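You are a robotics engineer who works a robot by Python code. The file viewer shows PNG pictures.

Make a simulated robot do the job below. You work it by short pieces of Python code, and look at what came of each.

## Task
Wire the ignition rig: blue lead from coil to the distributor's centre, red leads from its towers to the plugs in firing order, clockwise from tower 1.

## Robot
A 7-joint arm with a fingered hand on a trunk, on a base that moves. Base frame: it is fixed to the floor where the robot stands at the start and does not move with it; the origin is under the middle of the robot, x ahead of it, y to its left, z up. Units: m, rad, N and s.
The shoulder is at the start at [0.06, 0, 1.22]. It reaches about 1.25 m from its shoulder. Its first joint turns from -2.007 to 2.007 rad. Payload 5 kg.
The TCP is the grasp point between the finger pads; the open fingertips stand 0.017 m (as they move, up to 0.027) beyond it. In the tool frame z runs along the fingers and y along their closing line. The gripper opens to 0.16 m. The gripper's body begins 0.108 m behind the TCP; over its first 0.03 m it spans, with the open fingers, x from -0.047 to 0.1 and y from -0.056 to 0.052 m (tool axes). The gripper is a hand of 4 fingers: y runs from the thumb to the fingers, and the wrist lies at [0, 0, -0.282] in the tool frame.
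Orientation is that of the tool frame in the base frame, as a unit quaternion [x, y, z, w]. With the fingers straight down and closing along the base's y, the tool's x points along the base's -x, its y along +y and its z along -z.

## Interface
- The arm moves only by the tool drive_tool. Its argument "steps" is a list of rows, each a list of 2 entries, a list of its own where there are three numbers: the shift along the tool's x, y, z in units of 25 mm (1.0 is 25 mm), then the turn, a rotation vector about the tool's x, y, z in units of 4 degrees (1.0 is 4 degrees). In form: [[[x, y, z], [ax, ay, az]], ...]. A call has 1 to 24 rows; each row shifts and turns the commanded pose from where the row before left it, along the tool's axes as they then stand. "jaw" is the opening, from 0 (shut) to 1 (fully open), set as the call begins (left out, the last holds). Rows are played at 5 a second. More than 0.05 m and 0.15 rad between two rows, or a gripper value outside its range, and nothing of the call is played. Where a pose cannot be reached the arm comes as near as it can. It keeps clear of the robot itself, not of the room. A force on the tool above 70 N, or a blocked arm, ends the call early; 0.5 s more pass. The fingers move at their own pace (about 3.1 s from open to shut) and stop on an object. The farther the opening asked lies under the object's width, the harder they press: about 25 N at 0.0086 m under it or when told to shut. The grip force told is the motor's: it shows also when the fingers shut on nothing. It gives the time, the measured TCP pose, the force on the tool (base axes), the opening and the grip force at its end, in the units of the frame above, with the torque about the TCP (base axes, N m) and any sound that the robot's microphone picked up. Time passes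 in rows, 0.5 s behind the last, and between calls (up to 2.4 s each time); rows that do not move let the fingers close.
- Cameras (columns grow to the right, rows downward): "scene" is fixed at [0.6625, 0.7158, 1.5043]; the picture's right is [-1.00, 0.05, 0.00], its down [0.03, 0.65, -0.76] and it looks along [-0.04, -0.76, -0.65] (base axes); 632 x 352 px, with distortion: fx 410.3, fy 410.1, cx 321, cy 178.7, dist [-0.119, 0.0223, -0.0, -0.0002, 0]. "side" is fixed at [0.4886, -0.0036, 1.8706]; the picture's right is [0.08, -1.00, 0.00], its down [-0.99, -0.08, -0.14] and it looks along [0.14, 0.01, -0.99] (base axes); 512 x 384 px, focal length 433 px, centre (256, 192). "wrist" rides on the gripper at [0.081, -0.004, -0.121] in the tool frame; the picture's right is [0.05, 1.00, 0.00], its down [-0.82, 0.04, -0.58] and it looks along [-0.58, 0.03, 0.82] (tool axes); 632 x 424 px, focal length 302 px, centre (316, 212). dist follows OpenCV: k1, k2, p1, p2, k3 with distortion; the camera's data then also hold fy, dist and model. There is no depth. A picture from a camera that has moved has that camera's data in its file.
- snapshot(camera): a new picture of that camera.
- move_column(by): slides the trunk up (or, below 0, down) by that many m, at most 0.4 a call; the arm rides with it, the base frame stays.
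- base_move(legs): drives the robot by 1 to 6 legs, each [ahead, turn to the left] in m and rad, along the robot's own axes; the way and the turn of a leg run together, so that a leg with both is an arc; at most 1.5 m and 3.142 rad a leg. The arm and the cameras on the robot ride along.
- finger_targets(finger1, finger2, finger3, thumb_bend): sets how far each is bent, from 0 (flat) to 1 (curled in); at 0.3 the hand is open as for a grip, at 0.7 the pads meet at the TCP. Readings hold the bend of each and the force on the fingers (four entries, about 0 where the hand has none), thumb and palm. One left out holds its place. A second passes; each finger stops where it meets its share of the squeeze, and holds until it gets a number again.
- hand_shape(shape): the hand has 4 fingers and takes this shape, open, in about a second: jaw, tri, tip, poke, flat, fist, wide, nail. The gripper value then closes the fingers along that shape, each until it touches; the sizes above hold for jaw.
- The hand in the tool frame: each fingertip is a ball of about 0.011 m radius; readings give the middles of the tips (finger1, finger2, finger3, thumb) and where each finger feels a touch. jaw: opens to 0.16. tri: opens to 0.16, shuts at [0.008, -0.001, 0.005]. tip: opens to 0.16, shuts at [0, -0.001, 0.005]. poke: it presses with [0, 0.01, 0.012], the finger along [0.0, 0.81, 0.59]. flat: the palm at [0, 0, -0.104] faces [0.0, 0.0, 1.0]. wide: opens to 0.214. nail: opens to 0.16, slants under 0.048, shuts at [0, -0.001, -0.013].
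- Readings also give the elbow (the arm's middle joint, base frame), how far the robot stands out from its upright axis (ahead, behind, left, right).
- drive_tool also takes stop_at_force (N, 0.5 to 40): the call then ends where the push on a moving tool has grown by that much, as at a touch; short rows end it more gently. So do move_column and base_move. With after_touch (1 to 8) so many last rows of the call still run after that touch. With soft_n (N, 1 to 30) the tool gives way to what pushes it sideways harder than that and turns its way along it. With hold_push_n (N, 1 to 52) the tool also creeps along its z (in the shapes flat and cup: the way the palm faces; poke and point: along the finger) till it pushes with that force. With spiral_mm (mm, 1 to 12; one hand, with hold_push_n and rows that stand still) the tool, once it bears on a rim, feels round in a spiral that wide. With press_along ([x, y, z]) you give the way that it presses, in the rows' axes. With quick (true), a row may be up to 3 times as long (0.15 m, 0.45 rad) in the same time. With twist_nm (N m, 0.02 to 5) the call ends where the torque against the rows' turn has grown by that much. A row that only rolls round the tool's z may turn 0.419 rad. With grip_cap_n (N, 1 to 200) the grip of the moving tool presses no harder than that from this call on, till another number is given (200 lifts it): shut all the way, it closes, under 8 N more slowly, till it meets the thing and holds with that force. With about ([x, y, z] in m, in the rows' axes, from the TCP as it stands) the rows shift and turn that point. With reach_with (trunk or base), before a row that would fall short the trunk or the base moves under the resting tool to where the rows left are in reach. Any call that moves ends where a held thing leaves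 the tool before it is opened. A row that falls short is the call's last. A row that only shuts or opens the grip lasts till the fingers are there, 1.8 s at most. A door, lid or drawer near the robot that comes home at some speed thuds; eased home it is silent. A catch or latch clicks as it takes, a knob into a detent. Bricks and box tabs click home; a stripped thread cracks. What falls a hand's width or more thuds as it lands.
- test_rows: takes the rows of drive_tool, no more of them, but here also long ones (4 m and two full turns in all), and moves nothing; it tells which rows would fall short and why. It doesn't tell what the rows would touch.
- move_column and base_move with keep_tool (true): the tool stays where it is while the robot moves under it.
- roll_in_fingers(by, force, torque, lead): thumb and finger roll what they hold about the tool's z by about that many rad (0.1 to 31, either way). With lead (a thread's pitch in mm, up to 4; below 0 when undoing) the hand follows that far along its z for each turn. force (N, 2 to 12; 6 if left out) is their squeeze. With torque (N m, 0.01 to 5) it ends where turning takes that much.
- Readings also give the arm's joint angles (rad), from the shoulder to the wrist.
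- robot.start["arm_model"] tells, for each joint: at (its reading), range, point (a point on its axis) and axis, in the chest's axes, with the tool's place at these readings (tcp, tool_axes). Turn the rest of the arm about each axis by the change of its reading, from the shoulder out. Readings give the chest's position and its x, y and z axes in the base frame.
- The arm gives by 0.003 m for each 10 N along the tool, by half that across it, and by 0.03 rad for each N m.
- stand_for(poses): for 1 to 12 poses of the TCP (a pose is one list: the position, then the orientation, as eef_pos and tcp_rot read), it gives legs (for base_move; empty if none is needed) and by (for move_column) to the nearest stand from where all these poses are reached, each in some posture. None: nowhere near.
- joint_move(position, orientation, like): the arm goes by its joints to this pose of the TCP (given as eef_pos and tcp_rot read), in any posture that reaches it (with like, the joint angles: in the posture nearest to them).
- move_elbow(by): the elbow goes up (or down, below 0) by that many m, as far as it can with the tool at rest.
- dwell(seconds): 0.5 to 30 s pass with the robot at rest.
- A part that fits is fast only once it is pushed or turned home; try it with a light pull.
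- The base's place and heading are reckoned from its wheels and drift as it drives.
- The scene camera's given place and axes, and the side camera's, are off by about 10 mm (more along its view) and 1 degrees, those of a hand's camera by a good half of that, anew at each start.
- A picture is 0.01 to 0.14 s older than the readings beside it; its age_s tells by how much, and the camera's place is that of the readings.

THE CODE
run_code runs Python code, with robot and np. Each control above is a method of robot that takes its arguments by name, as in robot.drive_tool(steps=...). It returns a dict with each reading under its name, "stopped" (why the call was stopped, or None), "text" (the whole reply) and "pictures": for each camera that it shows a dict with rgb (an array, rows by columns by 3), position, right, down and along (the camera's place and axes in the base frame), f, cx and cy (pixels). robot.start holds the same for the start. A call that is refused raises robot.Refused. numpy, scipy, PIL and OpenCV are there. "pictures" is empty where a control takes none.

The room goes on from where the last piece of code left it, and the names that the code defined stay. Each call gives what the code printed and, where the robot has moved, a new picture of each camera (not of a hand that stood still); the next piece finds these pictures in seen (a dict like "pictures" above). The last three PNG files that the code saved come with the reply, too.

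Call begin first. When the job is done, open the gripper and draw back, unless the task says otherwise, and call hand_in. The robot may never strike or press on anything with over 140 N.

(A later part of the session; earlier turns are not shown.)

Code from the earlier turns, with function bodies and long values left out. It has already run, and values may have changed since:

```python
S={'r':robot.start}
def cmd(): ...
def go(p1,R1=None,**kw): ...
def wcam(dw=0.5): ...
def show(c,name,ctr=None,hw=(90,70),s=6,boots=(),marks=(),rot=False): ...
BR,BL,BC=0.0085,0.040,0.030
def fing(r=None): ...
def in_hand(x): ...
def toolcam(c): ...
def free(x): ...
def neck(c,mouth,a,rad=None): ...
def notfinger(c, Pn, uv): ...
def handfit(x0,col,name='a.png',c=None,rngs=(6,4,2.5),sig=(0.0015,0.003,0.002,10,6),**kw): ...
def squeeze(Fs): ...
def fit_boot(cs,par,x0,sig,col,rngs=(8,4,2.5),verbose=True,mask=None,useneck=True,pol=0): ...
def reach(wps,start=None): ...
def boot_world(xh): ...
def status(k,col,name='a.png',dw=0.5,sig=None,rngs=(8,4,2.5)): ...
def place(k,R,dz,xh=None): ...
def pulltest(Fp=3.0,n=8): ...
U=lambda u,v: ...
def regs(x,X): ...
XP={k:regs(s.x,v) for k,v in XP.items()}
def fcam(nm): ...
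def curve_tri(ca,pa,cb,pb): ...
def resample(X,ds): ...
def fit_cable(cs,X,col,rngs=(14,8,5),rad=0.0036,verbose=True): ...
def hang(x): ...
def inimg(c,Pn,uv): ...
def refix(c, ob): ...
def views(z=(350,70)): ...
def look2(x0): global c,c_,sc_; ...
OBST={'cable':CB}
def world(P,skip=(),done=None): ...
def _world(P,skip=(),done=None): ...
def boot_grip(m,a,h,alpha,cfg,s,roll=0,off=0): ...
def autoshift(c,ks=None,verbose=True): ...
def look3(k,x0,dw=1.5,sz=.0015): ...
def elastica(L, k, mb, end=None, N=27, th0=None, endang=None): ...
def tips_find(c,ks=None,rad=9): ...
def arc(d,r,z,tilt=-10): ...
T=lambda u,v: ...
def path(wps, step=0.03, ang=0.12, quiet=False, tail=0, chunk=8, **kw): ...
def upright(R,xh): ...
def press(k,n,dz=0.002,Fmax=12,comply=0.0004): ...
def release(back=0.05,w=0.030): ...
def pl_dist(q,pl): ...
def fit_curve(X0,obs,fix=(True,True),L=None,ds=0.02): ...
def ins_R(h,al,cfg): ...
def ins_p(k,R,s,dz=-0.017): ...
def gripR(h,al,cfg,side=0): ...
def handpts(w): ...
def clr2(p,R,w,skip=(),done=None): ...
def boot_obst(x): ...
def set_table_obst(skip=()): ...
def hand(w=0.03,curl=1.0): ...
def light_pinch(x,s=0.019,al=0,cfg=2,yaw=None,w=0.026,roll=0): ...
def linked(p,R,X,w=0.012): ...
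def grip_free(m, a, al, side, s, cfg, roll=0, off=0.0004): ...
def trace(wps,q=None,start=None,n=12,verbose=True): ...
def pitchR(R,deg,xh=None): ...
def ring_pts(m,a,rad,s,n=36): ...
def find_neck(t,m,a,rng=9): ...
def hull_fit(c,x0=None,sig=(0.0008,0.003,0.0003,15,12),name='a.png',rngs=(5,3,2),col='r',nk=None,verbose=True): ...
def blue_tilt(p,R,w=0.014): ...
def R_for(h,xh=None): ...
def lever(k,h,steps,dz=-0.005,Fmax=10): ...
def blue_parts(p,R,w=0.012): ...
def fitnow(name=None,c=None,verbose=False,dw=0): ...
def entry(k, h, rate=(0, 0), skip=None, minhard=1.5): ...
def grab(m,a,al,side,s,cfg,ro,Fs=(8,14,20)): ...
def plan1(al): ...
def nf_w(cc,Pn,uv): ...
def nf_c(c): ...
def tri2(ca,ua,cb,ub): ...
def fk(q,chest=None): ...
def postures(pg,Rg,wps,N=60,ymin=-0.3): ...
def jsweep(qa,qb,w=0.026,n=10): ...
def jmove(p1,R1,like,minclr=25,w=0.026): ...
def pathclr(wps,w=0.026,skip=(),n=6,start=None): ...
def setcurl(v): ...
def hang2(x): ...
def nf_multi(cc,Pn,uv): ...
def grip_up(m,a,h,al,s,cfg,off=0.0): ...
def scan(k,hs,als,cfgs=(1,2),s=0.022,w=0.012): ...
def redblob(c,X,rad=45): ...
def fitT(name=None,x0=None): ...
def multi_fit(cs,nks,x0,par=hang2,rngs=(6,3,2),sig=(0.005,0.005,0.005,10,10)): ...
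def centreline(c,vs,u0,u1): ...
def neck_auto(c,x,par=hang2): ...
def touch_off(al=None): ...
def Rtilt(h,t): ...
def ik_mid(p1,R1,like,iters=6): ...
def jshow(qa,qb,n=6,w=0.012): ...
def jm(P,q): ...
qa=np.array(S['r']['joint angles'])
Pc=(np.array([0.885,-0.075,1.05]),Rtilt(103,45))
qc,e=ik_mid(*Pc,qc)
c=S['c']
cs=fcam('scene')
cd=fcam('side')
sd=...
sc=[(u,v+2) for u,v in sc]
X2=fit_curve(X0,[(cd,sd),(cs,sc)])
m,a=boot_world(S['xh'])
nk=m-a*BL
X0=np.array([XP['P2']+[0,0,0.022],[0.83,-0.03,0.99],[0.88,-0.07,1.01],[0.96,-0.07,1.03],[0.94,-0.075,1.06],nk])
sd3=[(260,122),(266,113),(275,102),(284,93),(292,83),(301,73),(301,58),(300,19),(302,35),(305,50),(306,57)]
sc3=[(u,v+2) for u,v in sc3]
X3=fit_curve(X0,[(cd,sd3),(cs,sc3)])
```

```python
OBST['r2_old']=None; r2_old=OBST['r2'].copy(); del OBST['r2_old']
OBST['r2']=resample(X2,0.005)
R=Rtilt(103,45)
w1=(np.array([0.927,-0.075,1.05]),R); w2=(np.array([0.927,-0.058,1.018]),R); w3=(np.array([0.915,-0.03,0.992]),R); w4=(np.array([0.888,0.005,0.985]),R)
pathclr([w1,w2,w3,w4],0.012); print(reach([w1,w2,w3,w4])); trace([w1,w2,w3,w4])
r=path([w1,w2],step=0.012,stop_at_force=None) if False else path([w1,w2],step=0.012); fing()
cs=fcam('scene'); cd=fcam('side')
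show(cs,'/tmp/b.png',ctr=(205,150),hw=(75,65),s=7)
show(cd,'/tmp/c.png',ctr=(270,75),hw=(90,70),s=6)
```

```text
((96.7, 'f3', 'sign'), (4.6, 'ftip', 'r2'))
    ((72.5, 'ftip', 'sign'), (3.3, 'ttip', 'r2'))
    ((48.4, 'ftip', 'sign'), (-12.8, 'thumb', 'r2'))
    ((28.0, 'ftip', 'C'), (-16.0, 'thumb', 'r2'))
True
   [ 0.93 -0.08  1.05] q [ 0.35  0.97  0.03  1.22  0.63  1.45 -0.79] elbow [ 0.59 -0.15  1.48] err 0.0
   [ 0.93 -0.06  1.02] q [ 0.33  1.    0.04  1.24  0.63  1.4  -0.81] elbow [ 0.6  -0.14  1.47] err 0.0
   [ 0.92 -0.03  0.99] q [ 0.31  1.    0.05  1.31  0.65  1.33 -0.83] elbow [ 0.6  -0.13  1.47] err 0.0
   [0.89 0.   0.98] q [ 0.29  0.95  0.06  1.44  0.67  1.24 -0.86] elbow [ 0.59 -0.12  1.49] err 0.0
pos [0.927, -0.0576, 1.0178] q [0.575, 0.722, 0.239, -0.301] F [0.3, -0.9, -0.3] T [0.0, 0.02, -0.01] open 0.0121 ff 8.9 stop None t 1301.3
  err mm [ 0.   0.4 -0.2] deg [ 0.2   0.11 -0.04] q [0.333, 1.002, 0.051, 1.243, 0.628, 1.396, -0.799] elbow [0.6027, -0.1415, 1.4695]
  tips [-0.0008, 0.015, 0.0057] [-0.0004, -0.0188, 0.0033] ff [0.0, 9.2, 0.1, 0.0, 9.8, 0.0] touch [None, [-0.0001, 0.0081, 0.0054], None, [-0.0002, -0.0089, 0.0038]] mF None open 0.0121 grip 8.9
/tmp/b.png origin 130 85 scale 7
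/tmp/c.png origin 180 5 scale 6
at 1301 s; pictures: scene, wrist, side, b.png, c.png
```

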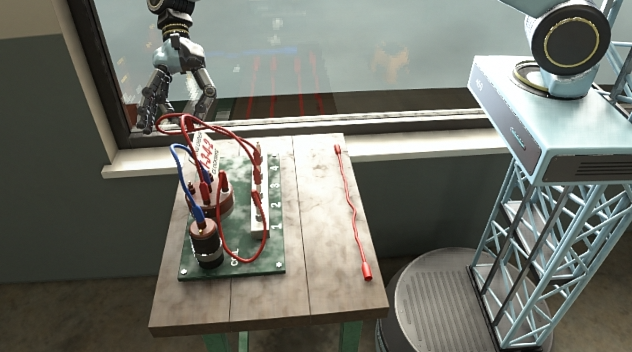

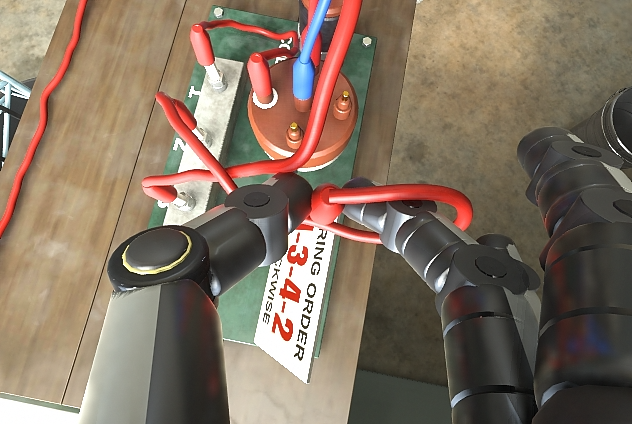

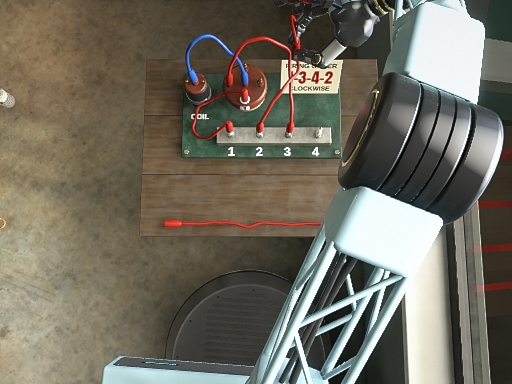

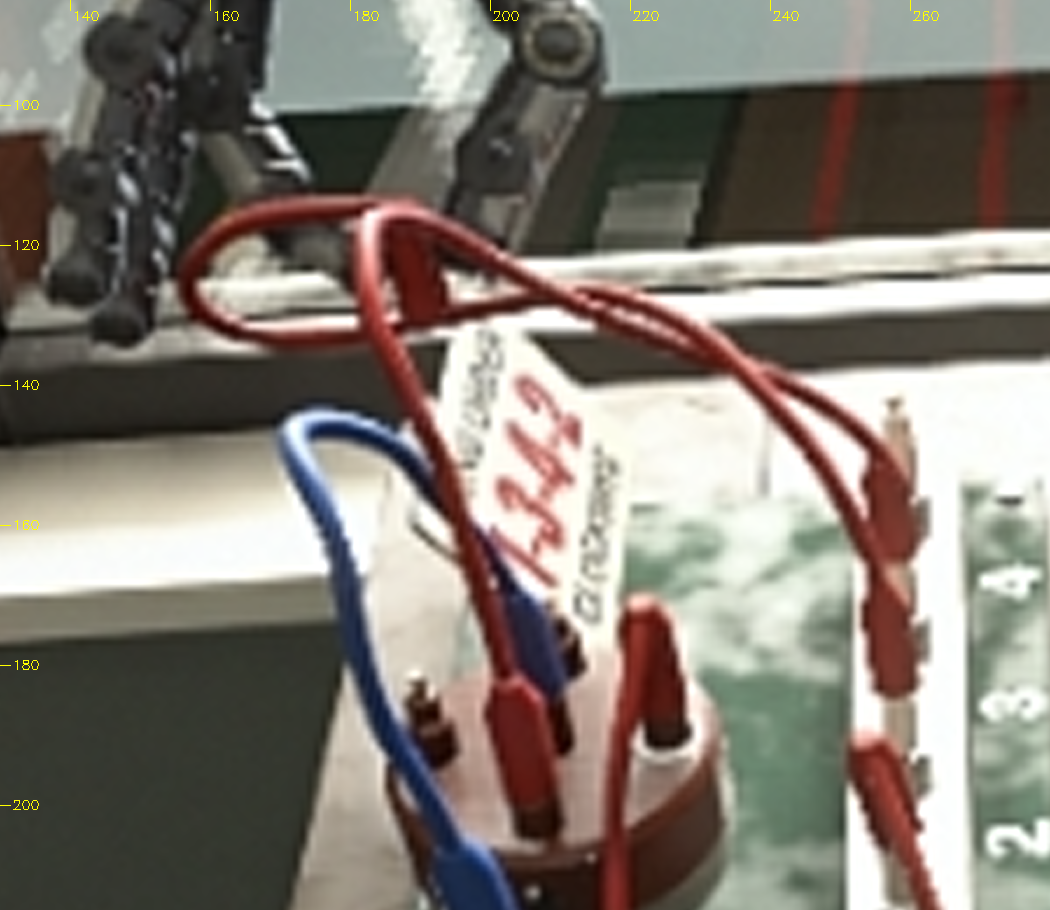

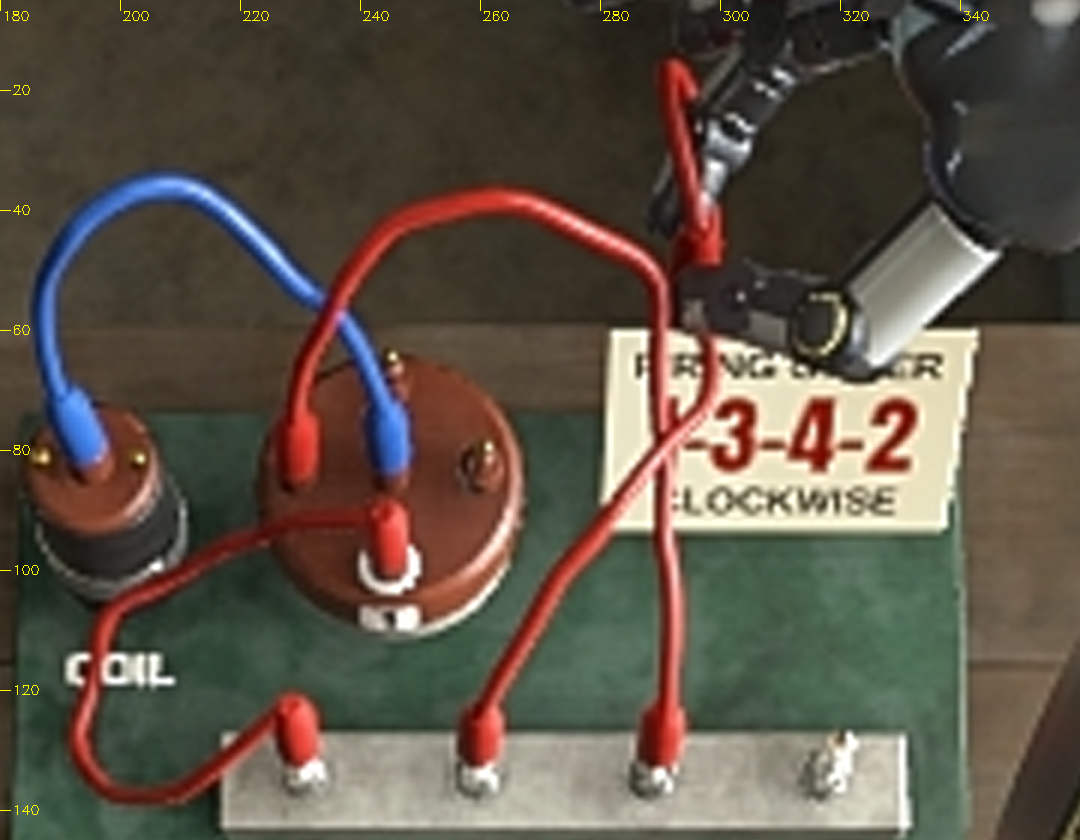

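```python
w3=(np.array([0.922,-0.04,0.993]),R); w3b=(np.array([0.912,-0.012,0.985]),R)
r=path([w3,w3b],step=0.008,stop_at_force=4); fing()
cs=fcam('scene'); cd=fcam('side')
show(cs,'/tmp/b.png',ctr=(205,150),hw=(75,65),s=7)
show(cd,'/tmp/c.png',ctr=(270,75),hw=(90,70),s=6)
```

```text
pos [0.9117, -0.0108, 0.985] q [0.576, 0.722, 0.238, -0.3] F [0.7, 0.1, 0.0] T [0.01, 0.06, 0.05] open 0.0121 ff 8.7 stop None t 1304.1
  err mm [-0.3  1.2  0. ] deg [ 0.01  0.12 -0.12] q [0.288, 0.993, 0.052, 1.344, 0.663, 1.3, -0.829] elbow [0.6047, -0.124, 1.4761]
  tips [-0.0008, 0.015, 0.0057] [-0.0004, -0.0188, 0.0033] ff [0.0, 9.4, 0.0, 0.0, 9.6, 0.1] touch [None, [-0.0003, 0.008, 0.0052], None, [0.0001, -0.0092, 0.004]] mF None open 0.0121 grip 8.7
/tmp/b.png origin 130 85 scale 7
/tmp/c.png origin 180 5 scale 6
at 1304 s; pictures: scene, wrist, side, b.png, c.png
```

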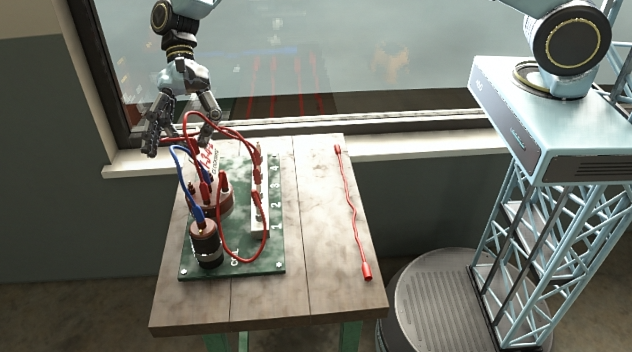

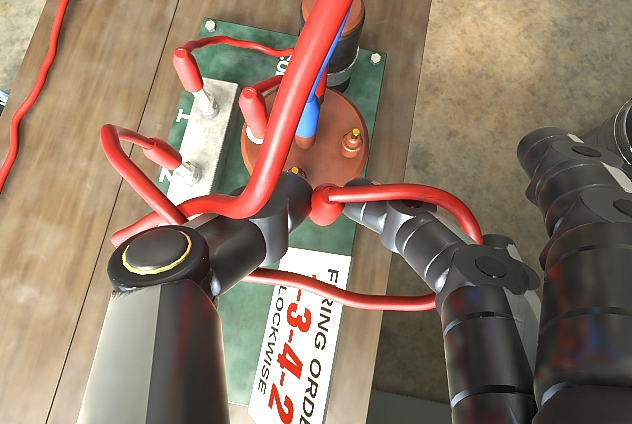

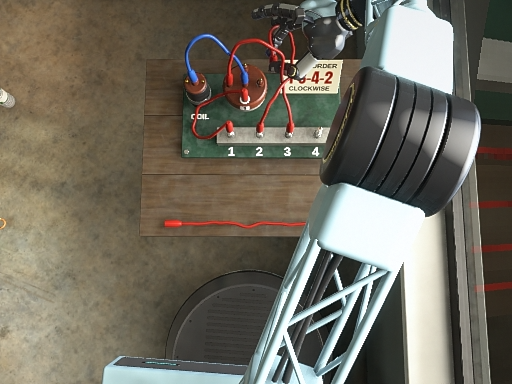

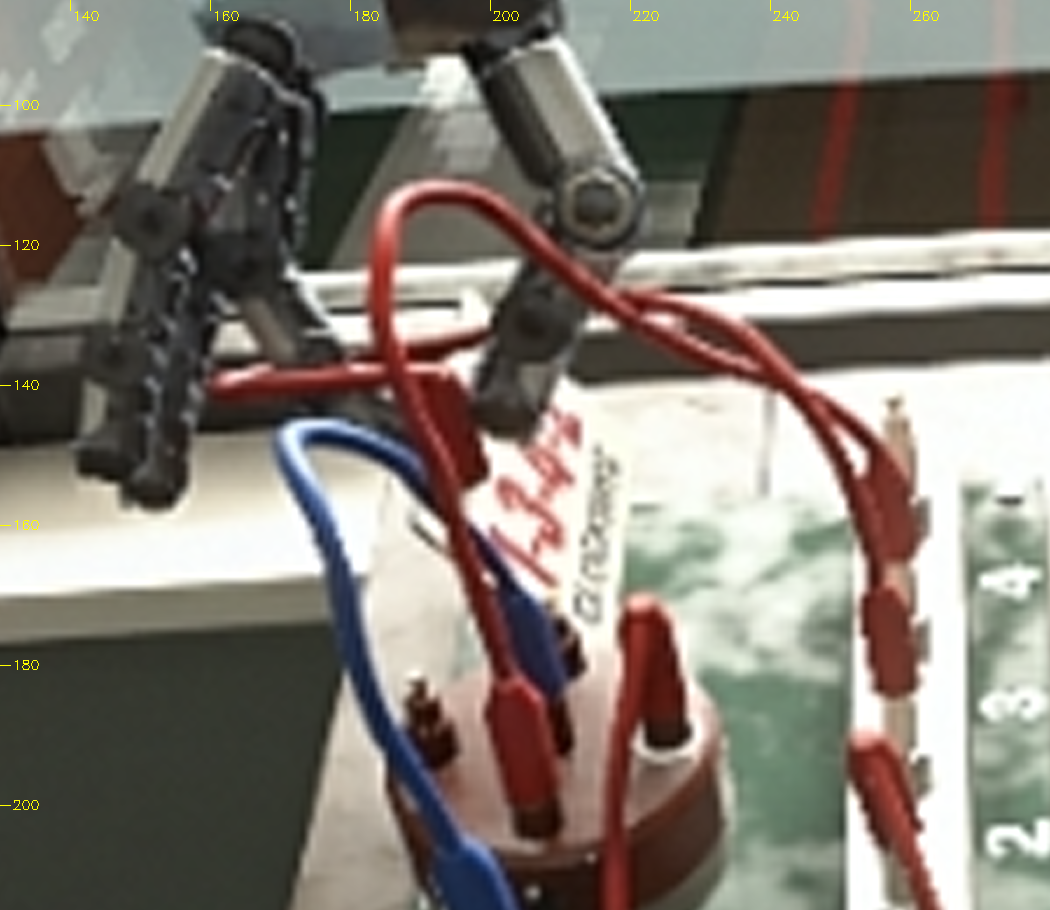

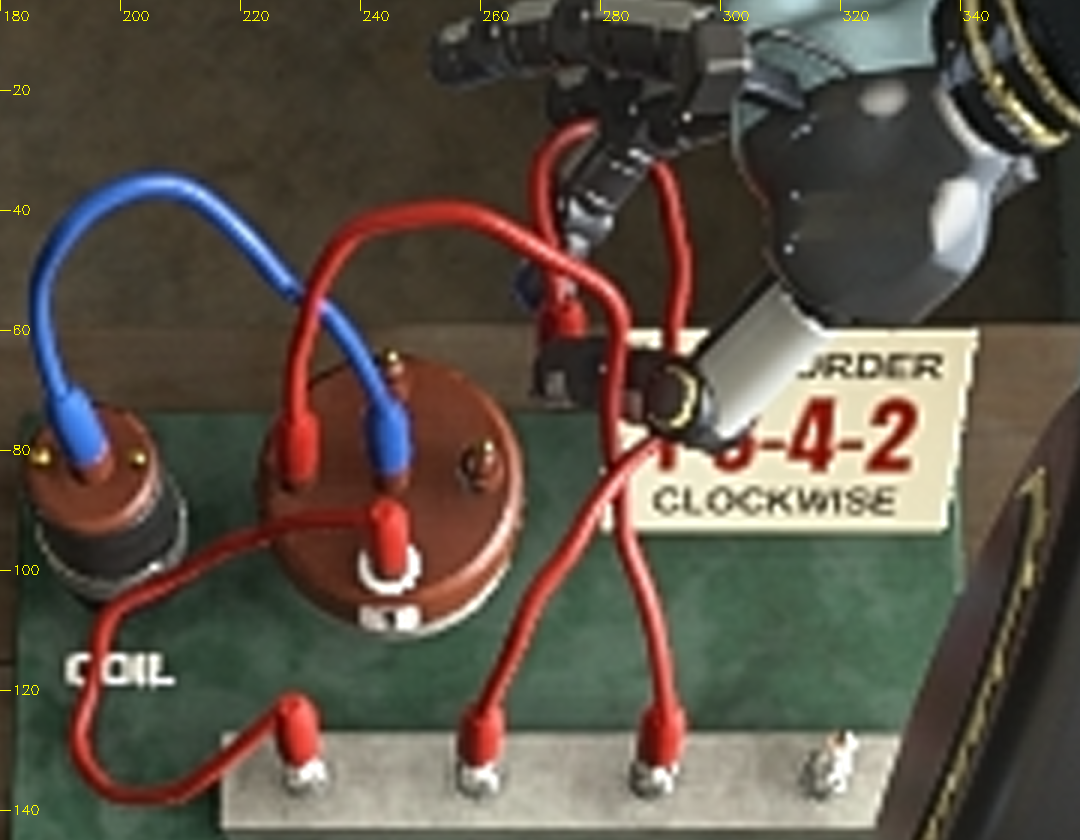

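```python
x=np.array([-0.0008,0.0,0.0247,44,0]); S['xh']=x
R=R_for(103,x); p=place('TR',R,0.012,x); print(p,clr2(place('TR',R,-0.018,x),R,0.012,('TR','r2')))
r=path([(p+[0,-0.003,0.008],R),(p,R)],step=0.008,stop_at_force=4); fing()
c=wcam(0); S['c']=c; t=toolcam(c)
show(t,'/tmp/a.png',ctr=(328,204),hw=(36,32),s=14,boots=[in_hand(x)])
show(t,'/tmp/b.png',ctr=(328,204),hw=(36,32),s=14)
cs=fcam('scene'); show(cs,'/tmp/c.png',ctr=(208,165),hw=(32,30),s=16,boots=[boot_world(x)],marks=[XP['TR'],XP['TF']])
```

```text
[0.8855 0.0144 0.9702] ((15.2, 'ftip', 'C'), (28.9, 'ftip', 'blue'))
pos [0.8863, 0.015, 0.9693] q [0.575, 0.721, 0.24, -0.304] F [0.9, -0.6, 0.6] T [0.02, 0.13, 0.04] open 0.0121 ff 9.0 stop None t 1306.3
  err mm [ 0.8  0.6 -0.9] deg [-0.47  0.1  -0.06] q [0.283, 0.97, 0.073, 1.45, 0.681, 1.227, -0.864] elbow [0.5983, -0.1189, 1.4831]
  tips [-0.0008, 0.015, 0.0057] [-0.0004, -0.0188, 0.0033] ff [0.0, 9.3, 0.0, 0.1, 9.6, 0.0] touch [None, [-0.0008, 0.0079, 0.0055], None, [0.0003, -0.009, 0.0039]] mF None open 0.0121 grip 9.0
/tmp/a.png origin 292 172 scale 14
/tmp/b.png origin 292 172 scale 14
/tmp/c.png origin 176 135 scale 16
at 1306 s; pictures: scene, wrist, side, a.png, b.png, c.png
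```

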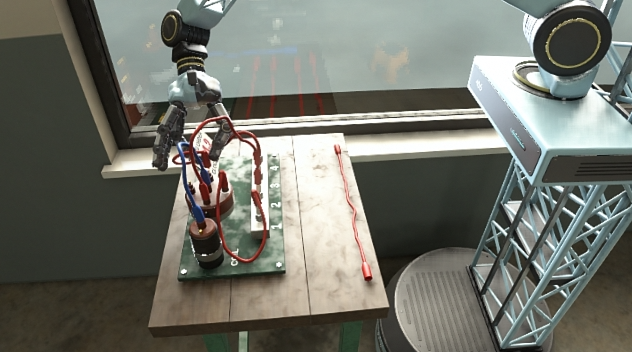

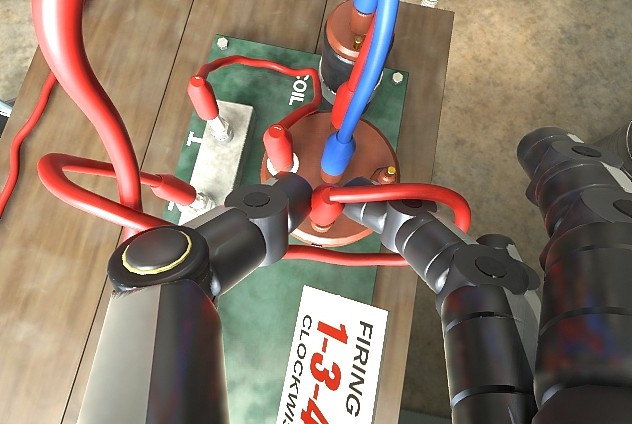

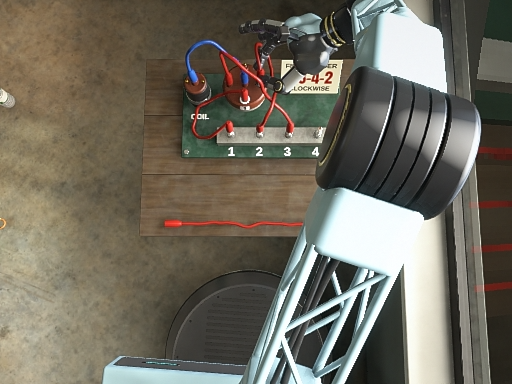

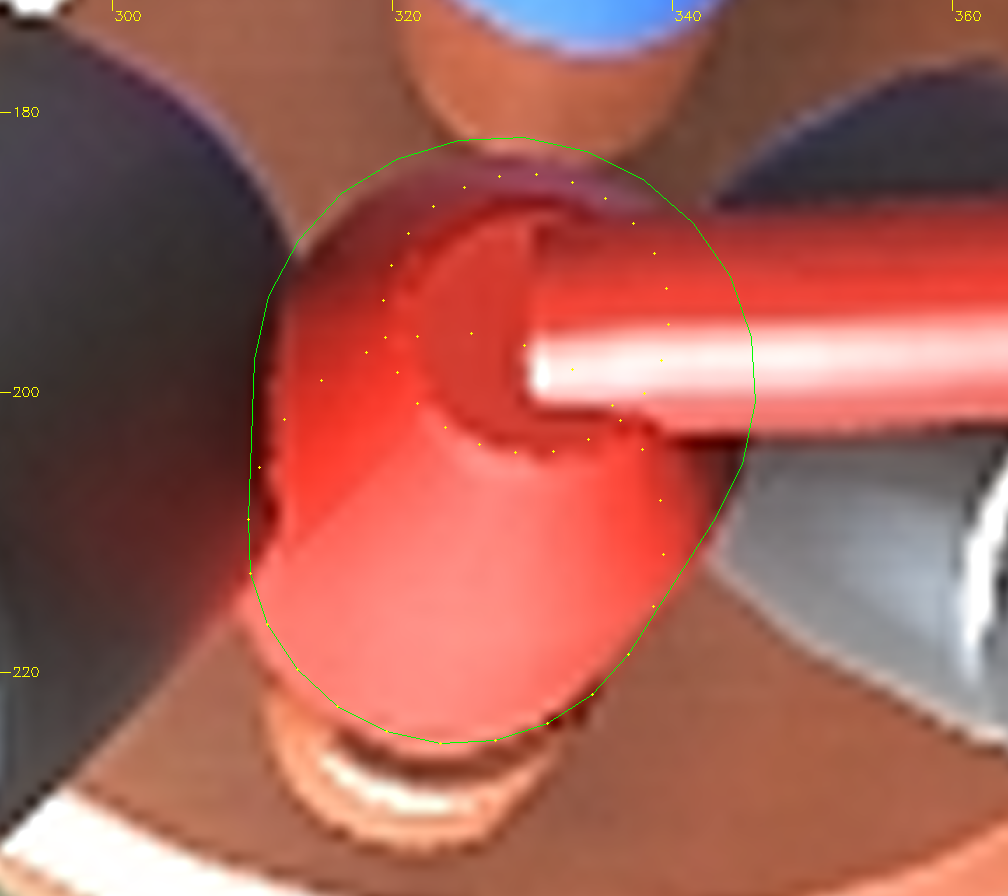

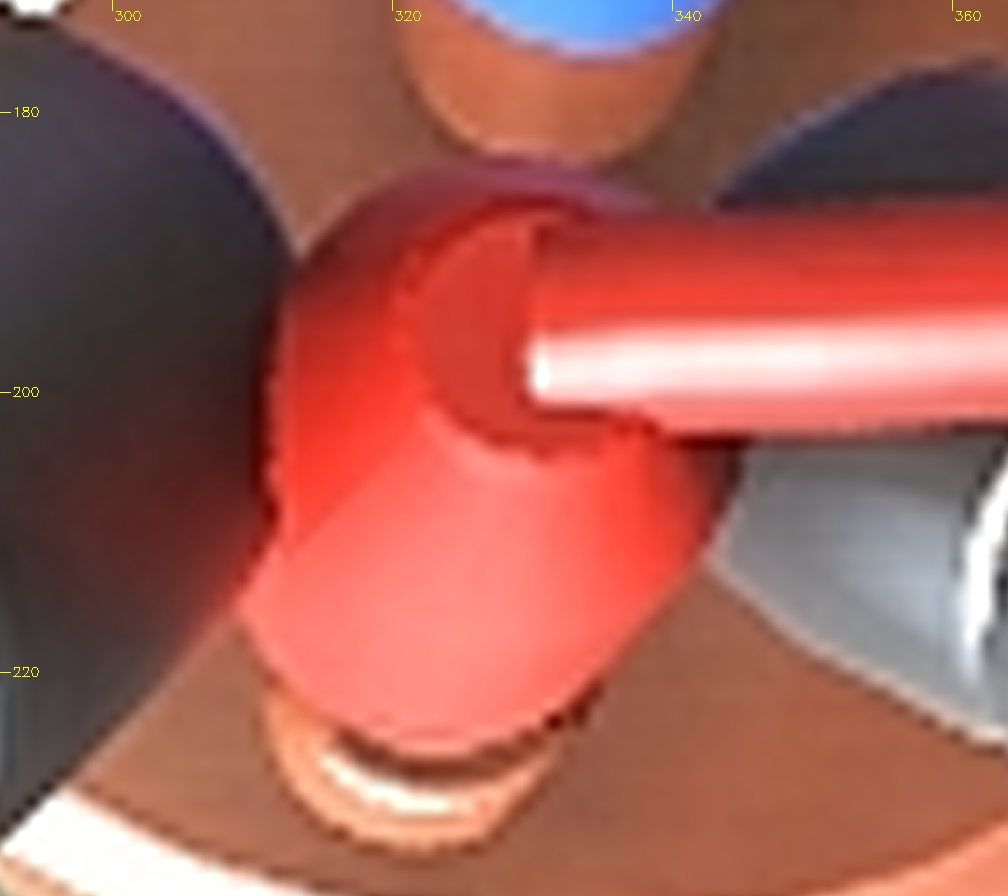

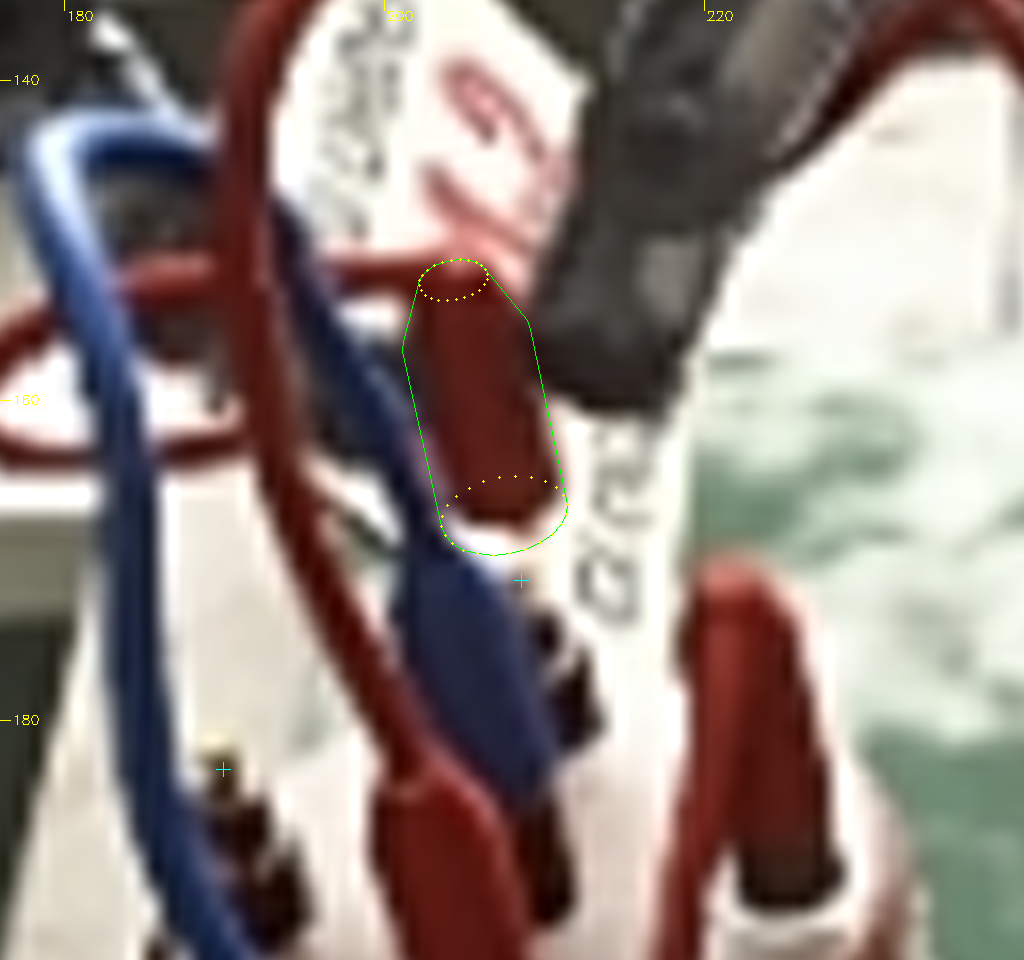

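```python
x=hull_fit(c,x0=x,nk=np.array([330.4,195.4]),name='/tmp/b.png',sig=(0.0015,0.003,0.0003,15,12)).copy()
R=R_for(103,x); p=place('TR',R,0.003,x); print(p, cmd()[0], clr2(place('TR',R,-0.018,x),R,0.012,('TR','r2')))
r=path([(p,R),(place('TR',R,-0.005,x),R)],step=0.003,ang=0.08,stop_at_force=3,tail=3); fing()
c=wcam(0); S['c']=c; t=toolcam(c)
show(t,'/tmp/a.png',ctr=(328,204),hw=(36,32),s=14,boots=[in_hand(x)])
cs=fcam('scene'); show(cs,'/tmp/c.png',ctr=(208,165),hw=(32,30),s=16,boots=[boot_world(x)],marks=[XP['TR'],XP['TF']])
```

```text
hull [-0.0021 -0.0005  0.0248 41.8707 -3.0827] neck [330.4 195.4] q 9.0 n 18 med 0.47
/tmp/b.png origin 280 158 scale 10
[0.8855 0.0156 0.9612] [0.8858 0.0146 0.9698] ((14.3, 'ftip', 'C'), (27.4, 'ftip', 'blue'))
pos [0.8855, 0.0153, 0.9525] q [0.558, 0.722, 0.274, -0.305] F [0.5, -0.1, 0.7] T [-0.02, 0.07, 0.0] open 0.0121 ff 9.2 stop None t 1308.3
  err mm [ 0.  -0.3 -0.7] deg [ 0.2  -0.04  0.19] q [0.321, 1.002, 0.108, 1.459, 0.714, 1.206, -0.946] elbow [0.602, -0.1355, 1.4656]
  tips [-0.0008, 0.015, 0.0057] [-0.0004, -0.0188, 0.0033] ff [0.1, 9.3, 0.1, 0.0, 9.7, 0.1] touch [None, [-0.0009, 0.0085, 0.0048], None, [0.0001, -0.0096, 0.0039]] mF [0.32, -0.88, 0.73] open 0.0121 grip 9.2
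/tmp/a.png origin 292 172 scale 14
/tmp/c.png origin 176 135 scale 16
at 1308 s; pictures: scene, wrist, side, b.png, a.png, c.png
```

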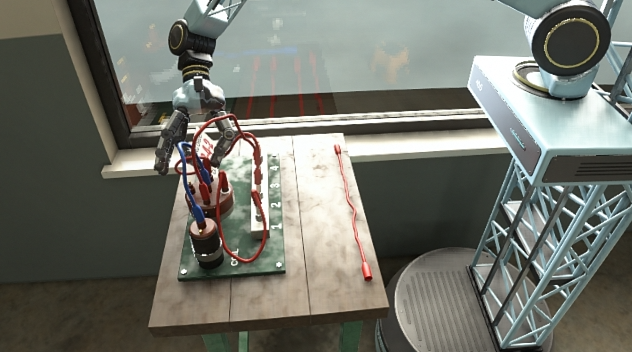

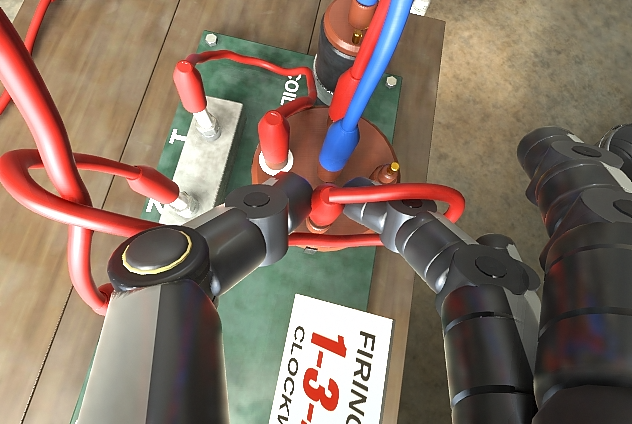

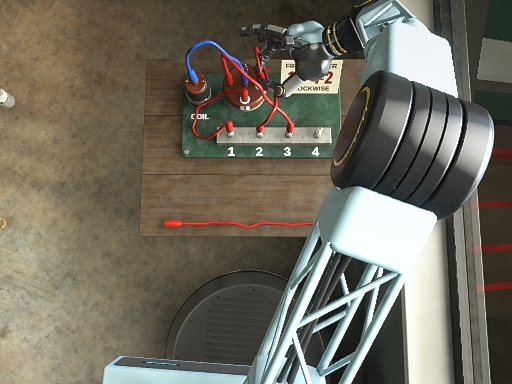

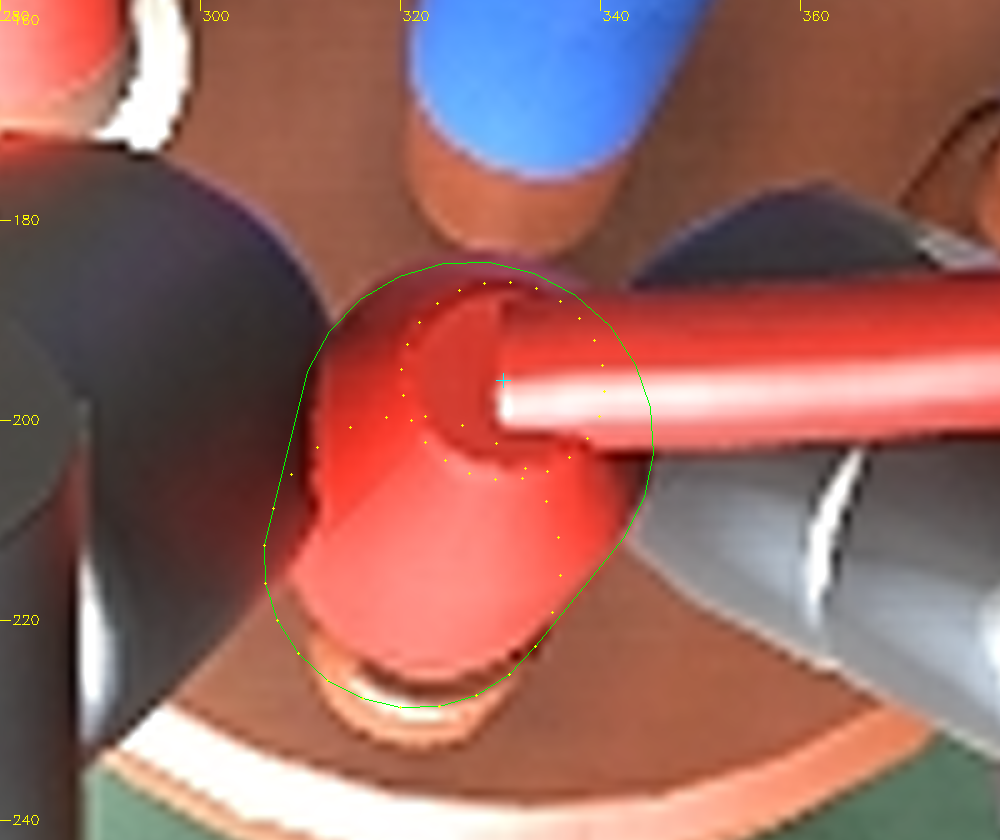

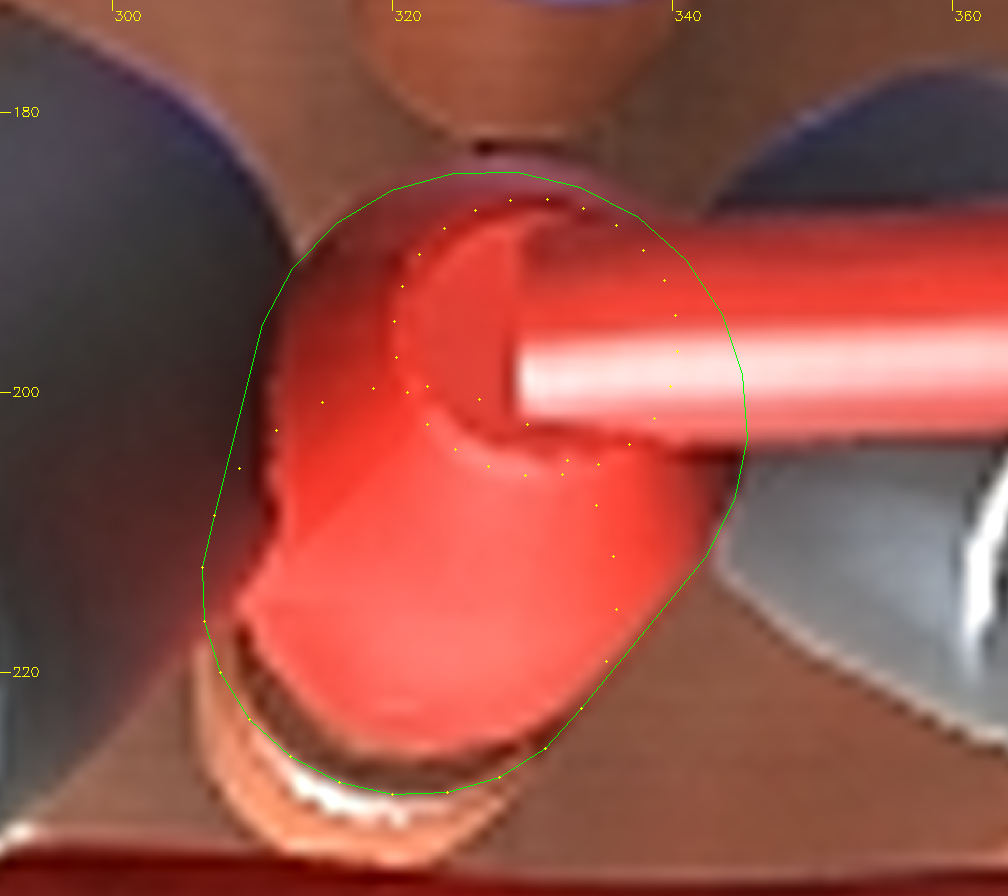

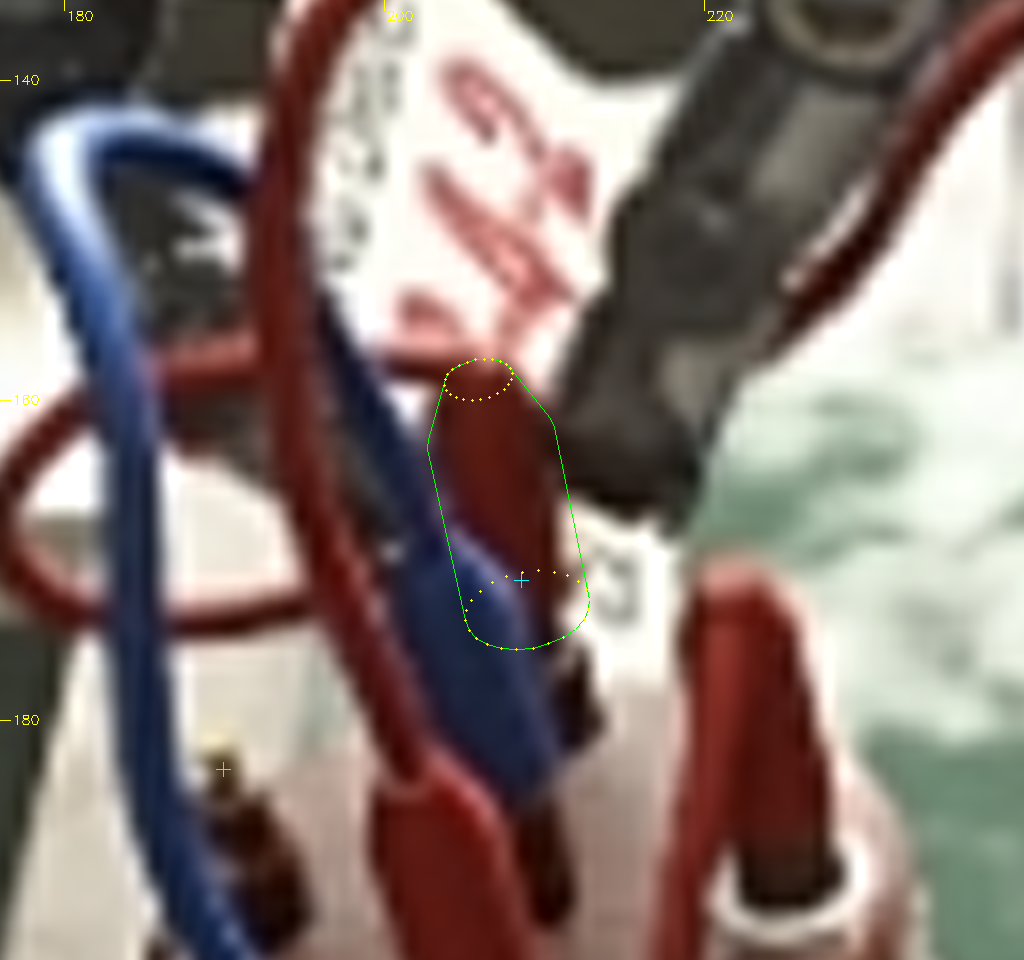

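```python
x=np.array([-0.0012,-0.0003,0.0247,44.3,-0.9]); S['xh']=x
show(t,'/tmp/a.png',ctr=(328,204),hw=(36,32),s=14,boots=[in_hand(x)])
print(((boot_world(x)[0]-XP['TR'])*1000).round(1))
R=R_for(103,x); p=place('TR',R,-0.006,x)
r=go(p,R,step=0.002,ang=0.03,tail=2,stop_at_force=4); squeeze((20,))
sn=press('TR',7,0.002,Fmax=13); fing()
c=wcam(0); t=toolcam(c); show(t,'/tmp/b.png',ctr=(328,204),hw=(36,32),s=14,boots=[in_hand(x)])
cs=fcam('scene'); show(cs,'/tmp/c.png',ctr=(208,170),hw=(32,30),s=16,boots=[boot_world(x)],marks=[XP['TR'],XP['TF']])
```

```text
/tmp/a.png origin 292 172 scale 14
[ 0.7  2.1 -5.2]
pos [0.8856, 0.0147, 0.9527] q [0.571, 0.723, 0.249, -0.298] F [0.3, -0.9, -0.9] T [0.01, 0.03, 0.05] open 0.0121 ff 9.1 stop None t 1309.5
  err mm [-0.  -0.1  0.5] deg [ 0.05 -0.23 -0.08] q [0.293, 0.991, 0.084, 1.456, 0.691, 1.196, -0.897] elbow [0.6048, -0.1256, 1.4754]
  tips [-0.0008, 0.015, 0.0057] [-0.0004, -0.0188, 0.0033] ff [0.0, 9.5, 0.1, 0.0, 9.5, 0.0] touch [None, [-0.001, 0.008, 0.0049], None, [-0.0006, -0.0096, 0.0038]] mF [1.11, -0.67, 0.36] open 0.0121 grip 9.8
depth -7.8 z 0.9513 F [0.92, -0.5, 1.3] open 0.012 None
depth -9.8 z 0.9483 F [-0.42, -0.79, 3.28] open 0.0117 None
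depth -11.8 z 0.9491 F [-0.18, -0.28, 5.06] open 0.0117 None
depth -13.8 z 0.9464 F [-0.51, 0.03, 6.48] open 0.0118 None
depth -15.8 z 0.9456 F [-0.72, -0.09, 10.36] open 0.0122 None
depth -17.8 z 0.9447 F [0.98, 0.54, 12.73] open 0.0123 None
  >> ['heard: snap']
depth -19.8 z 0.9424 F [-0.58, 0.85, 10.18] open 0.0123 None
  tips [-0.0008, 0.015, 0.0057] [-0.0003, -0.0192, 0.0046] ff [0.0, 19.2, 0.0, 0.0, 21.2, 0.1] touch [None, [-0.0008, 0.0085, 0.0038], None, [-0.0007, -0.0099, 0.0036]] mF [-0.58, 0.85, 10.18] open 0.0123 grip 20.0
/tmp/b.png origin 292 172 scale 14
/tmp/c.png origin 176 140 scale 16
at 1320 s; pictures: scene, wrist, side, a.png, b.png, c.png
```

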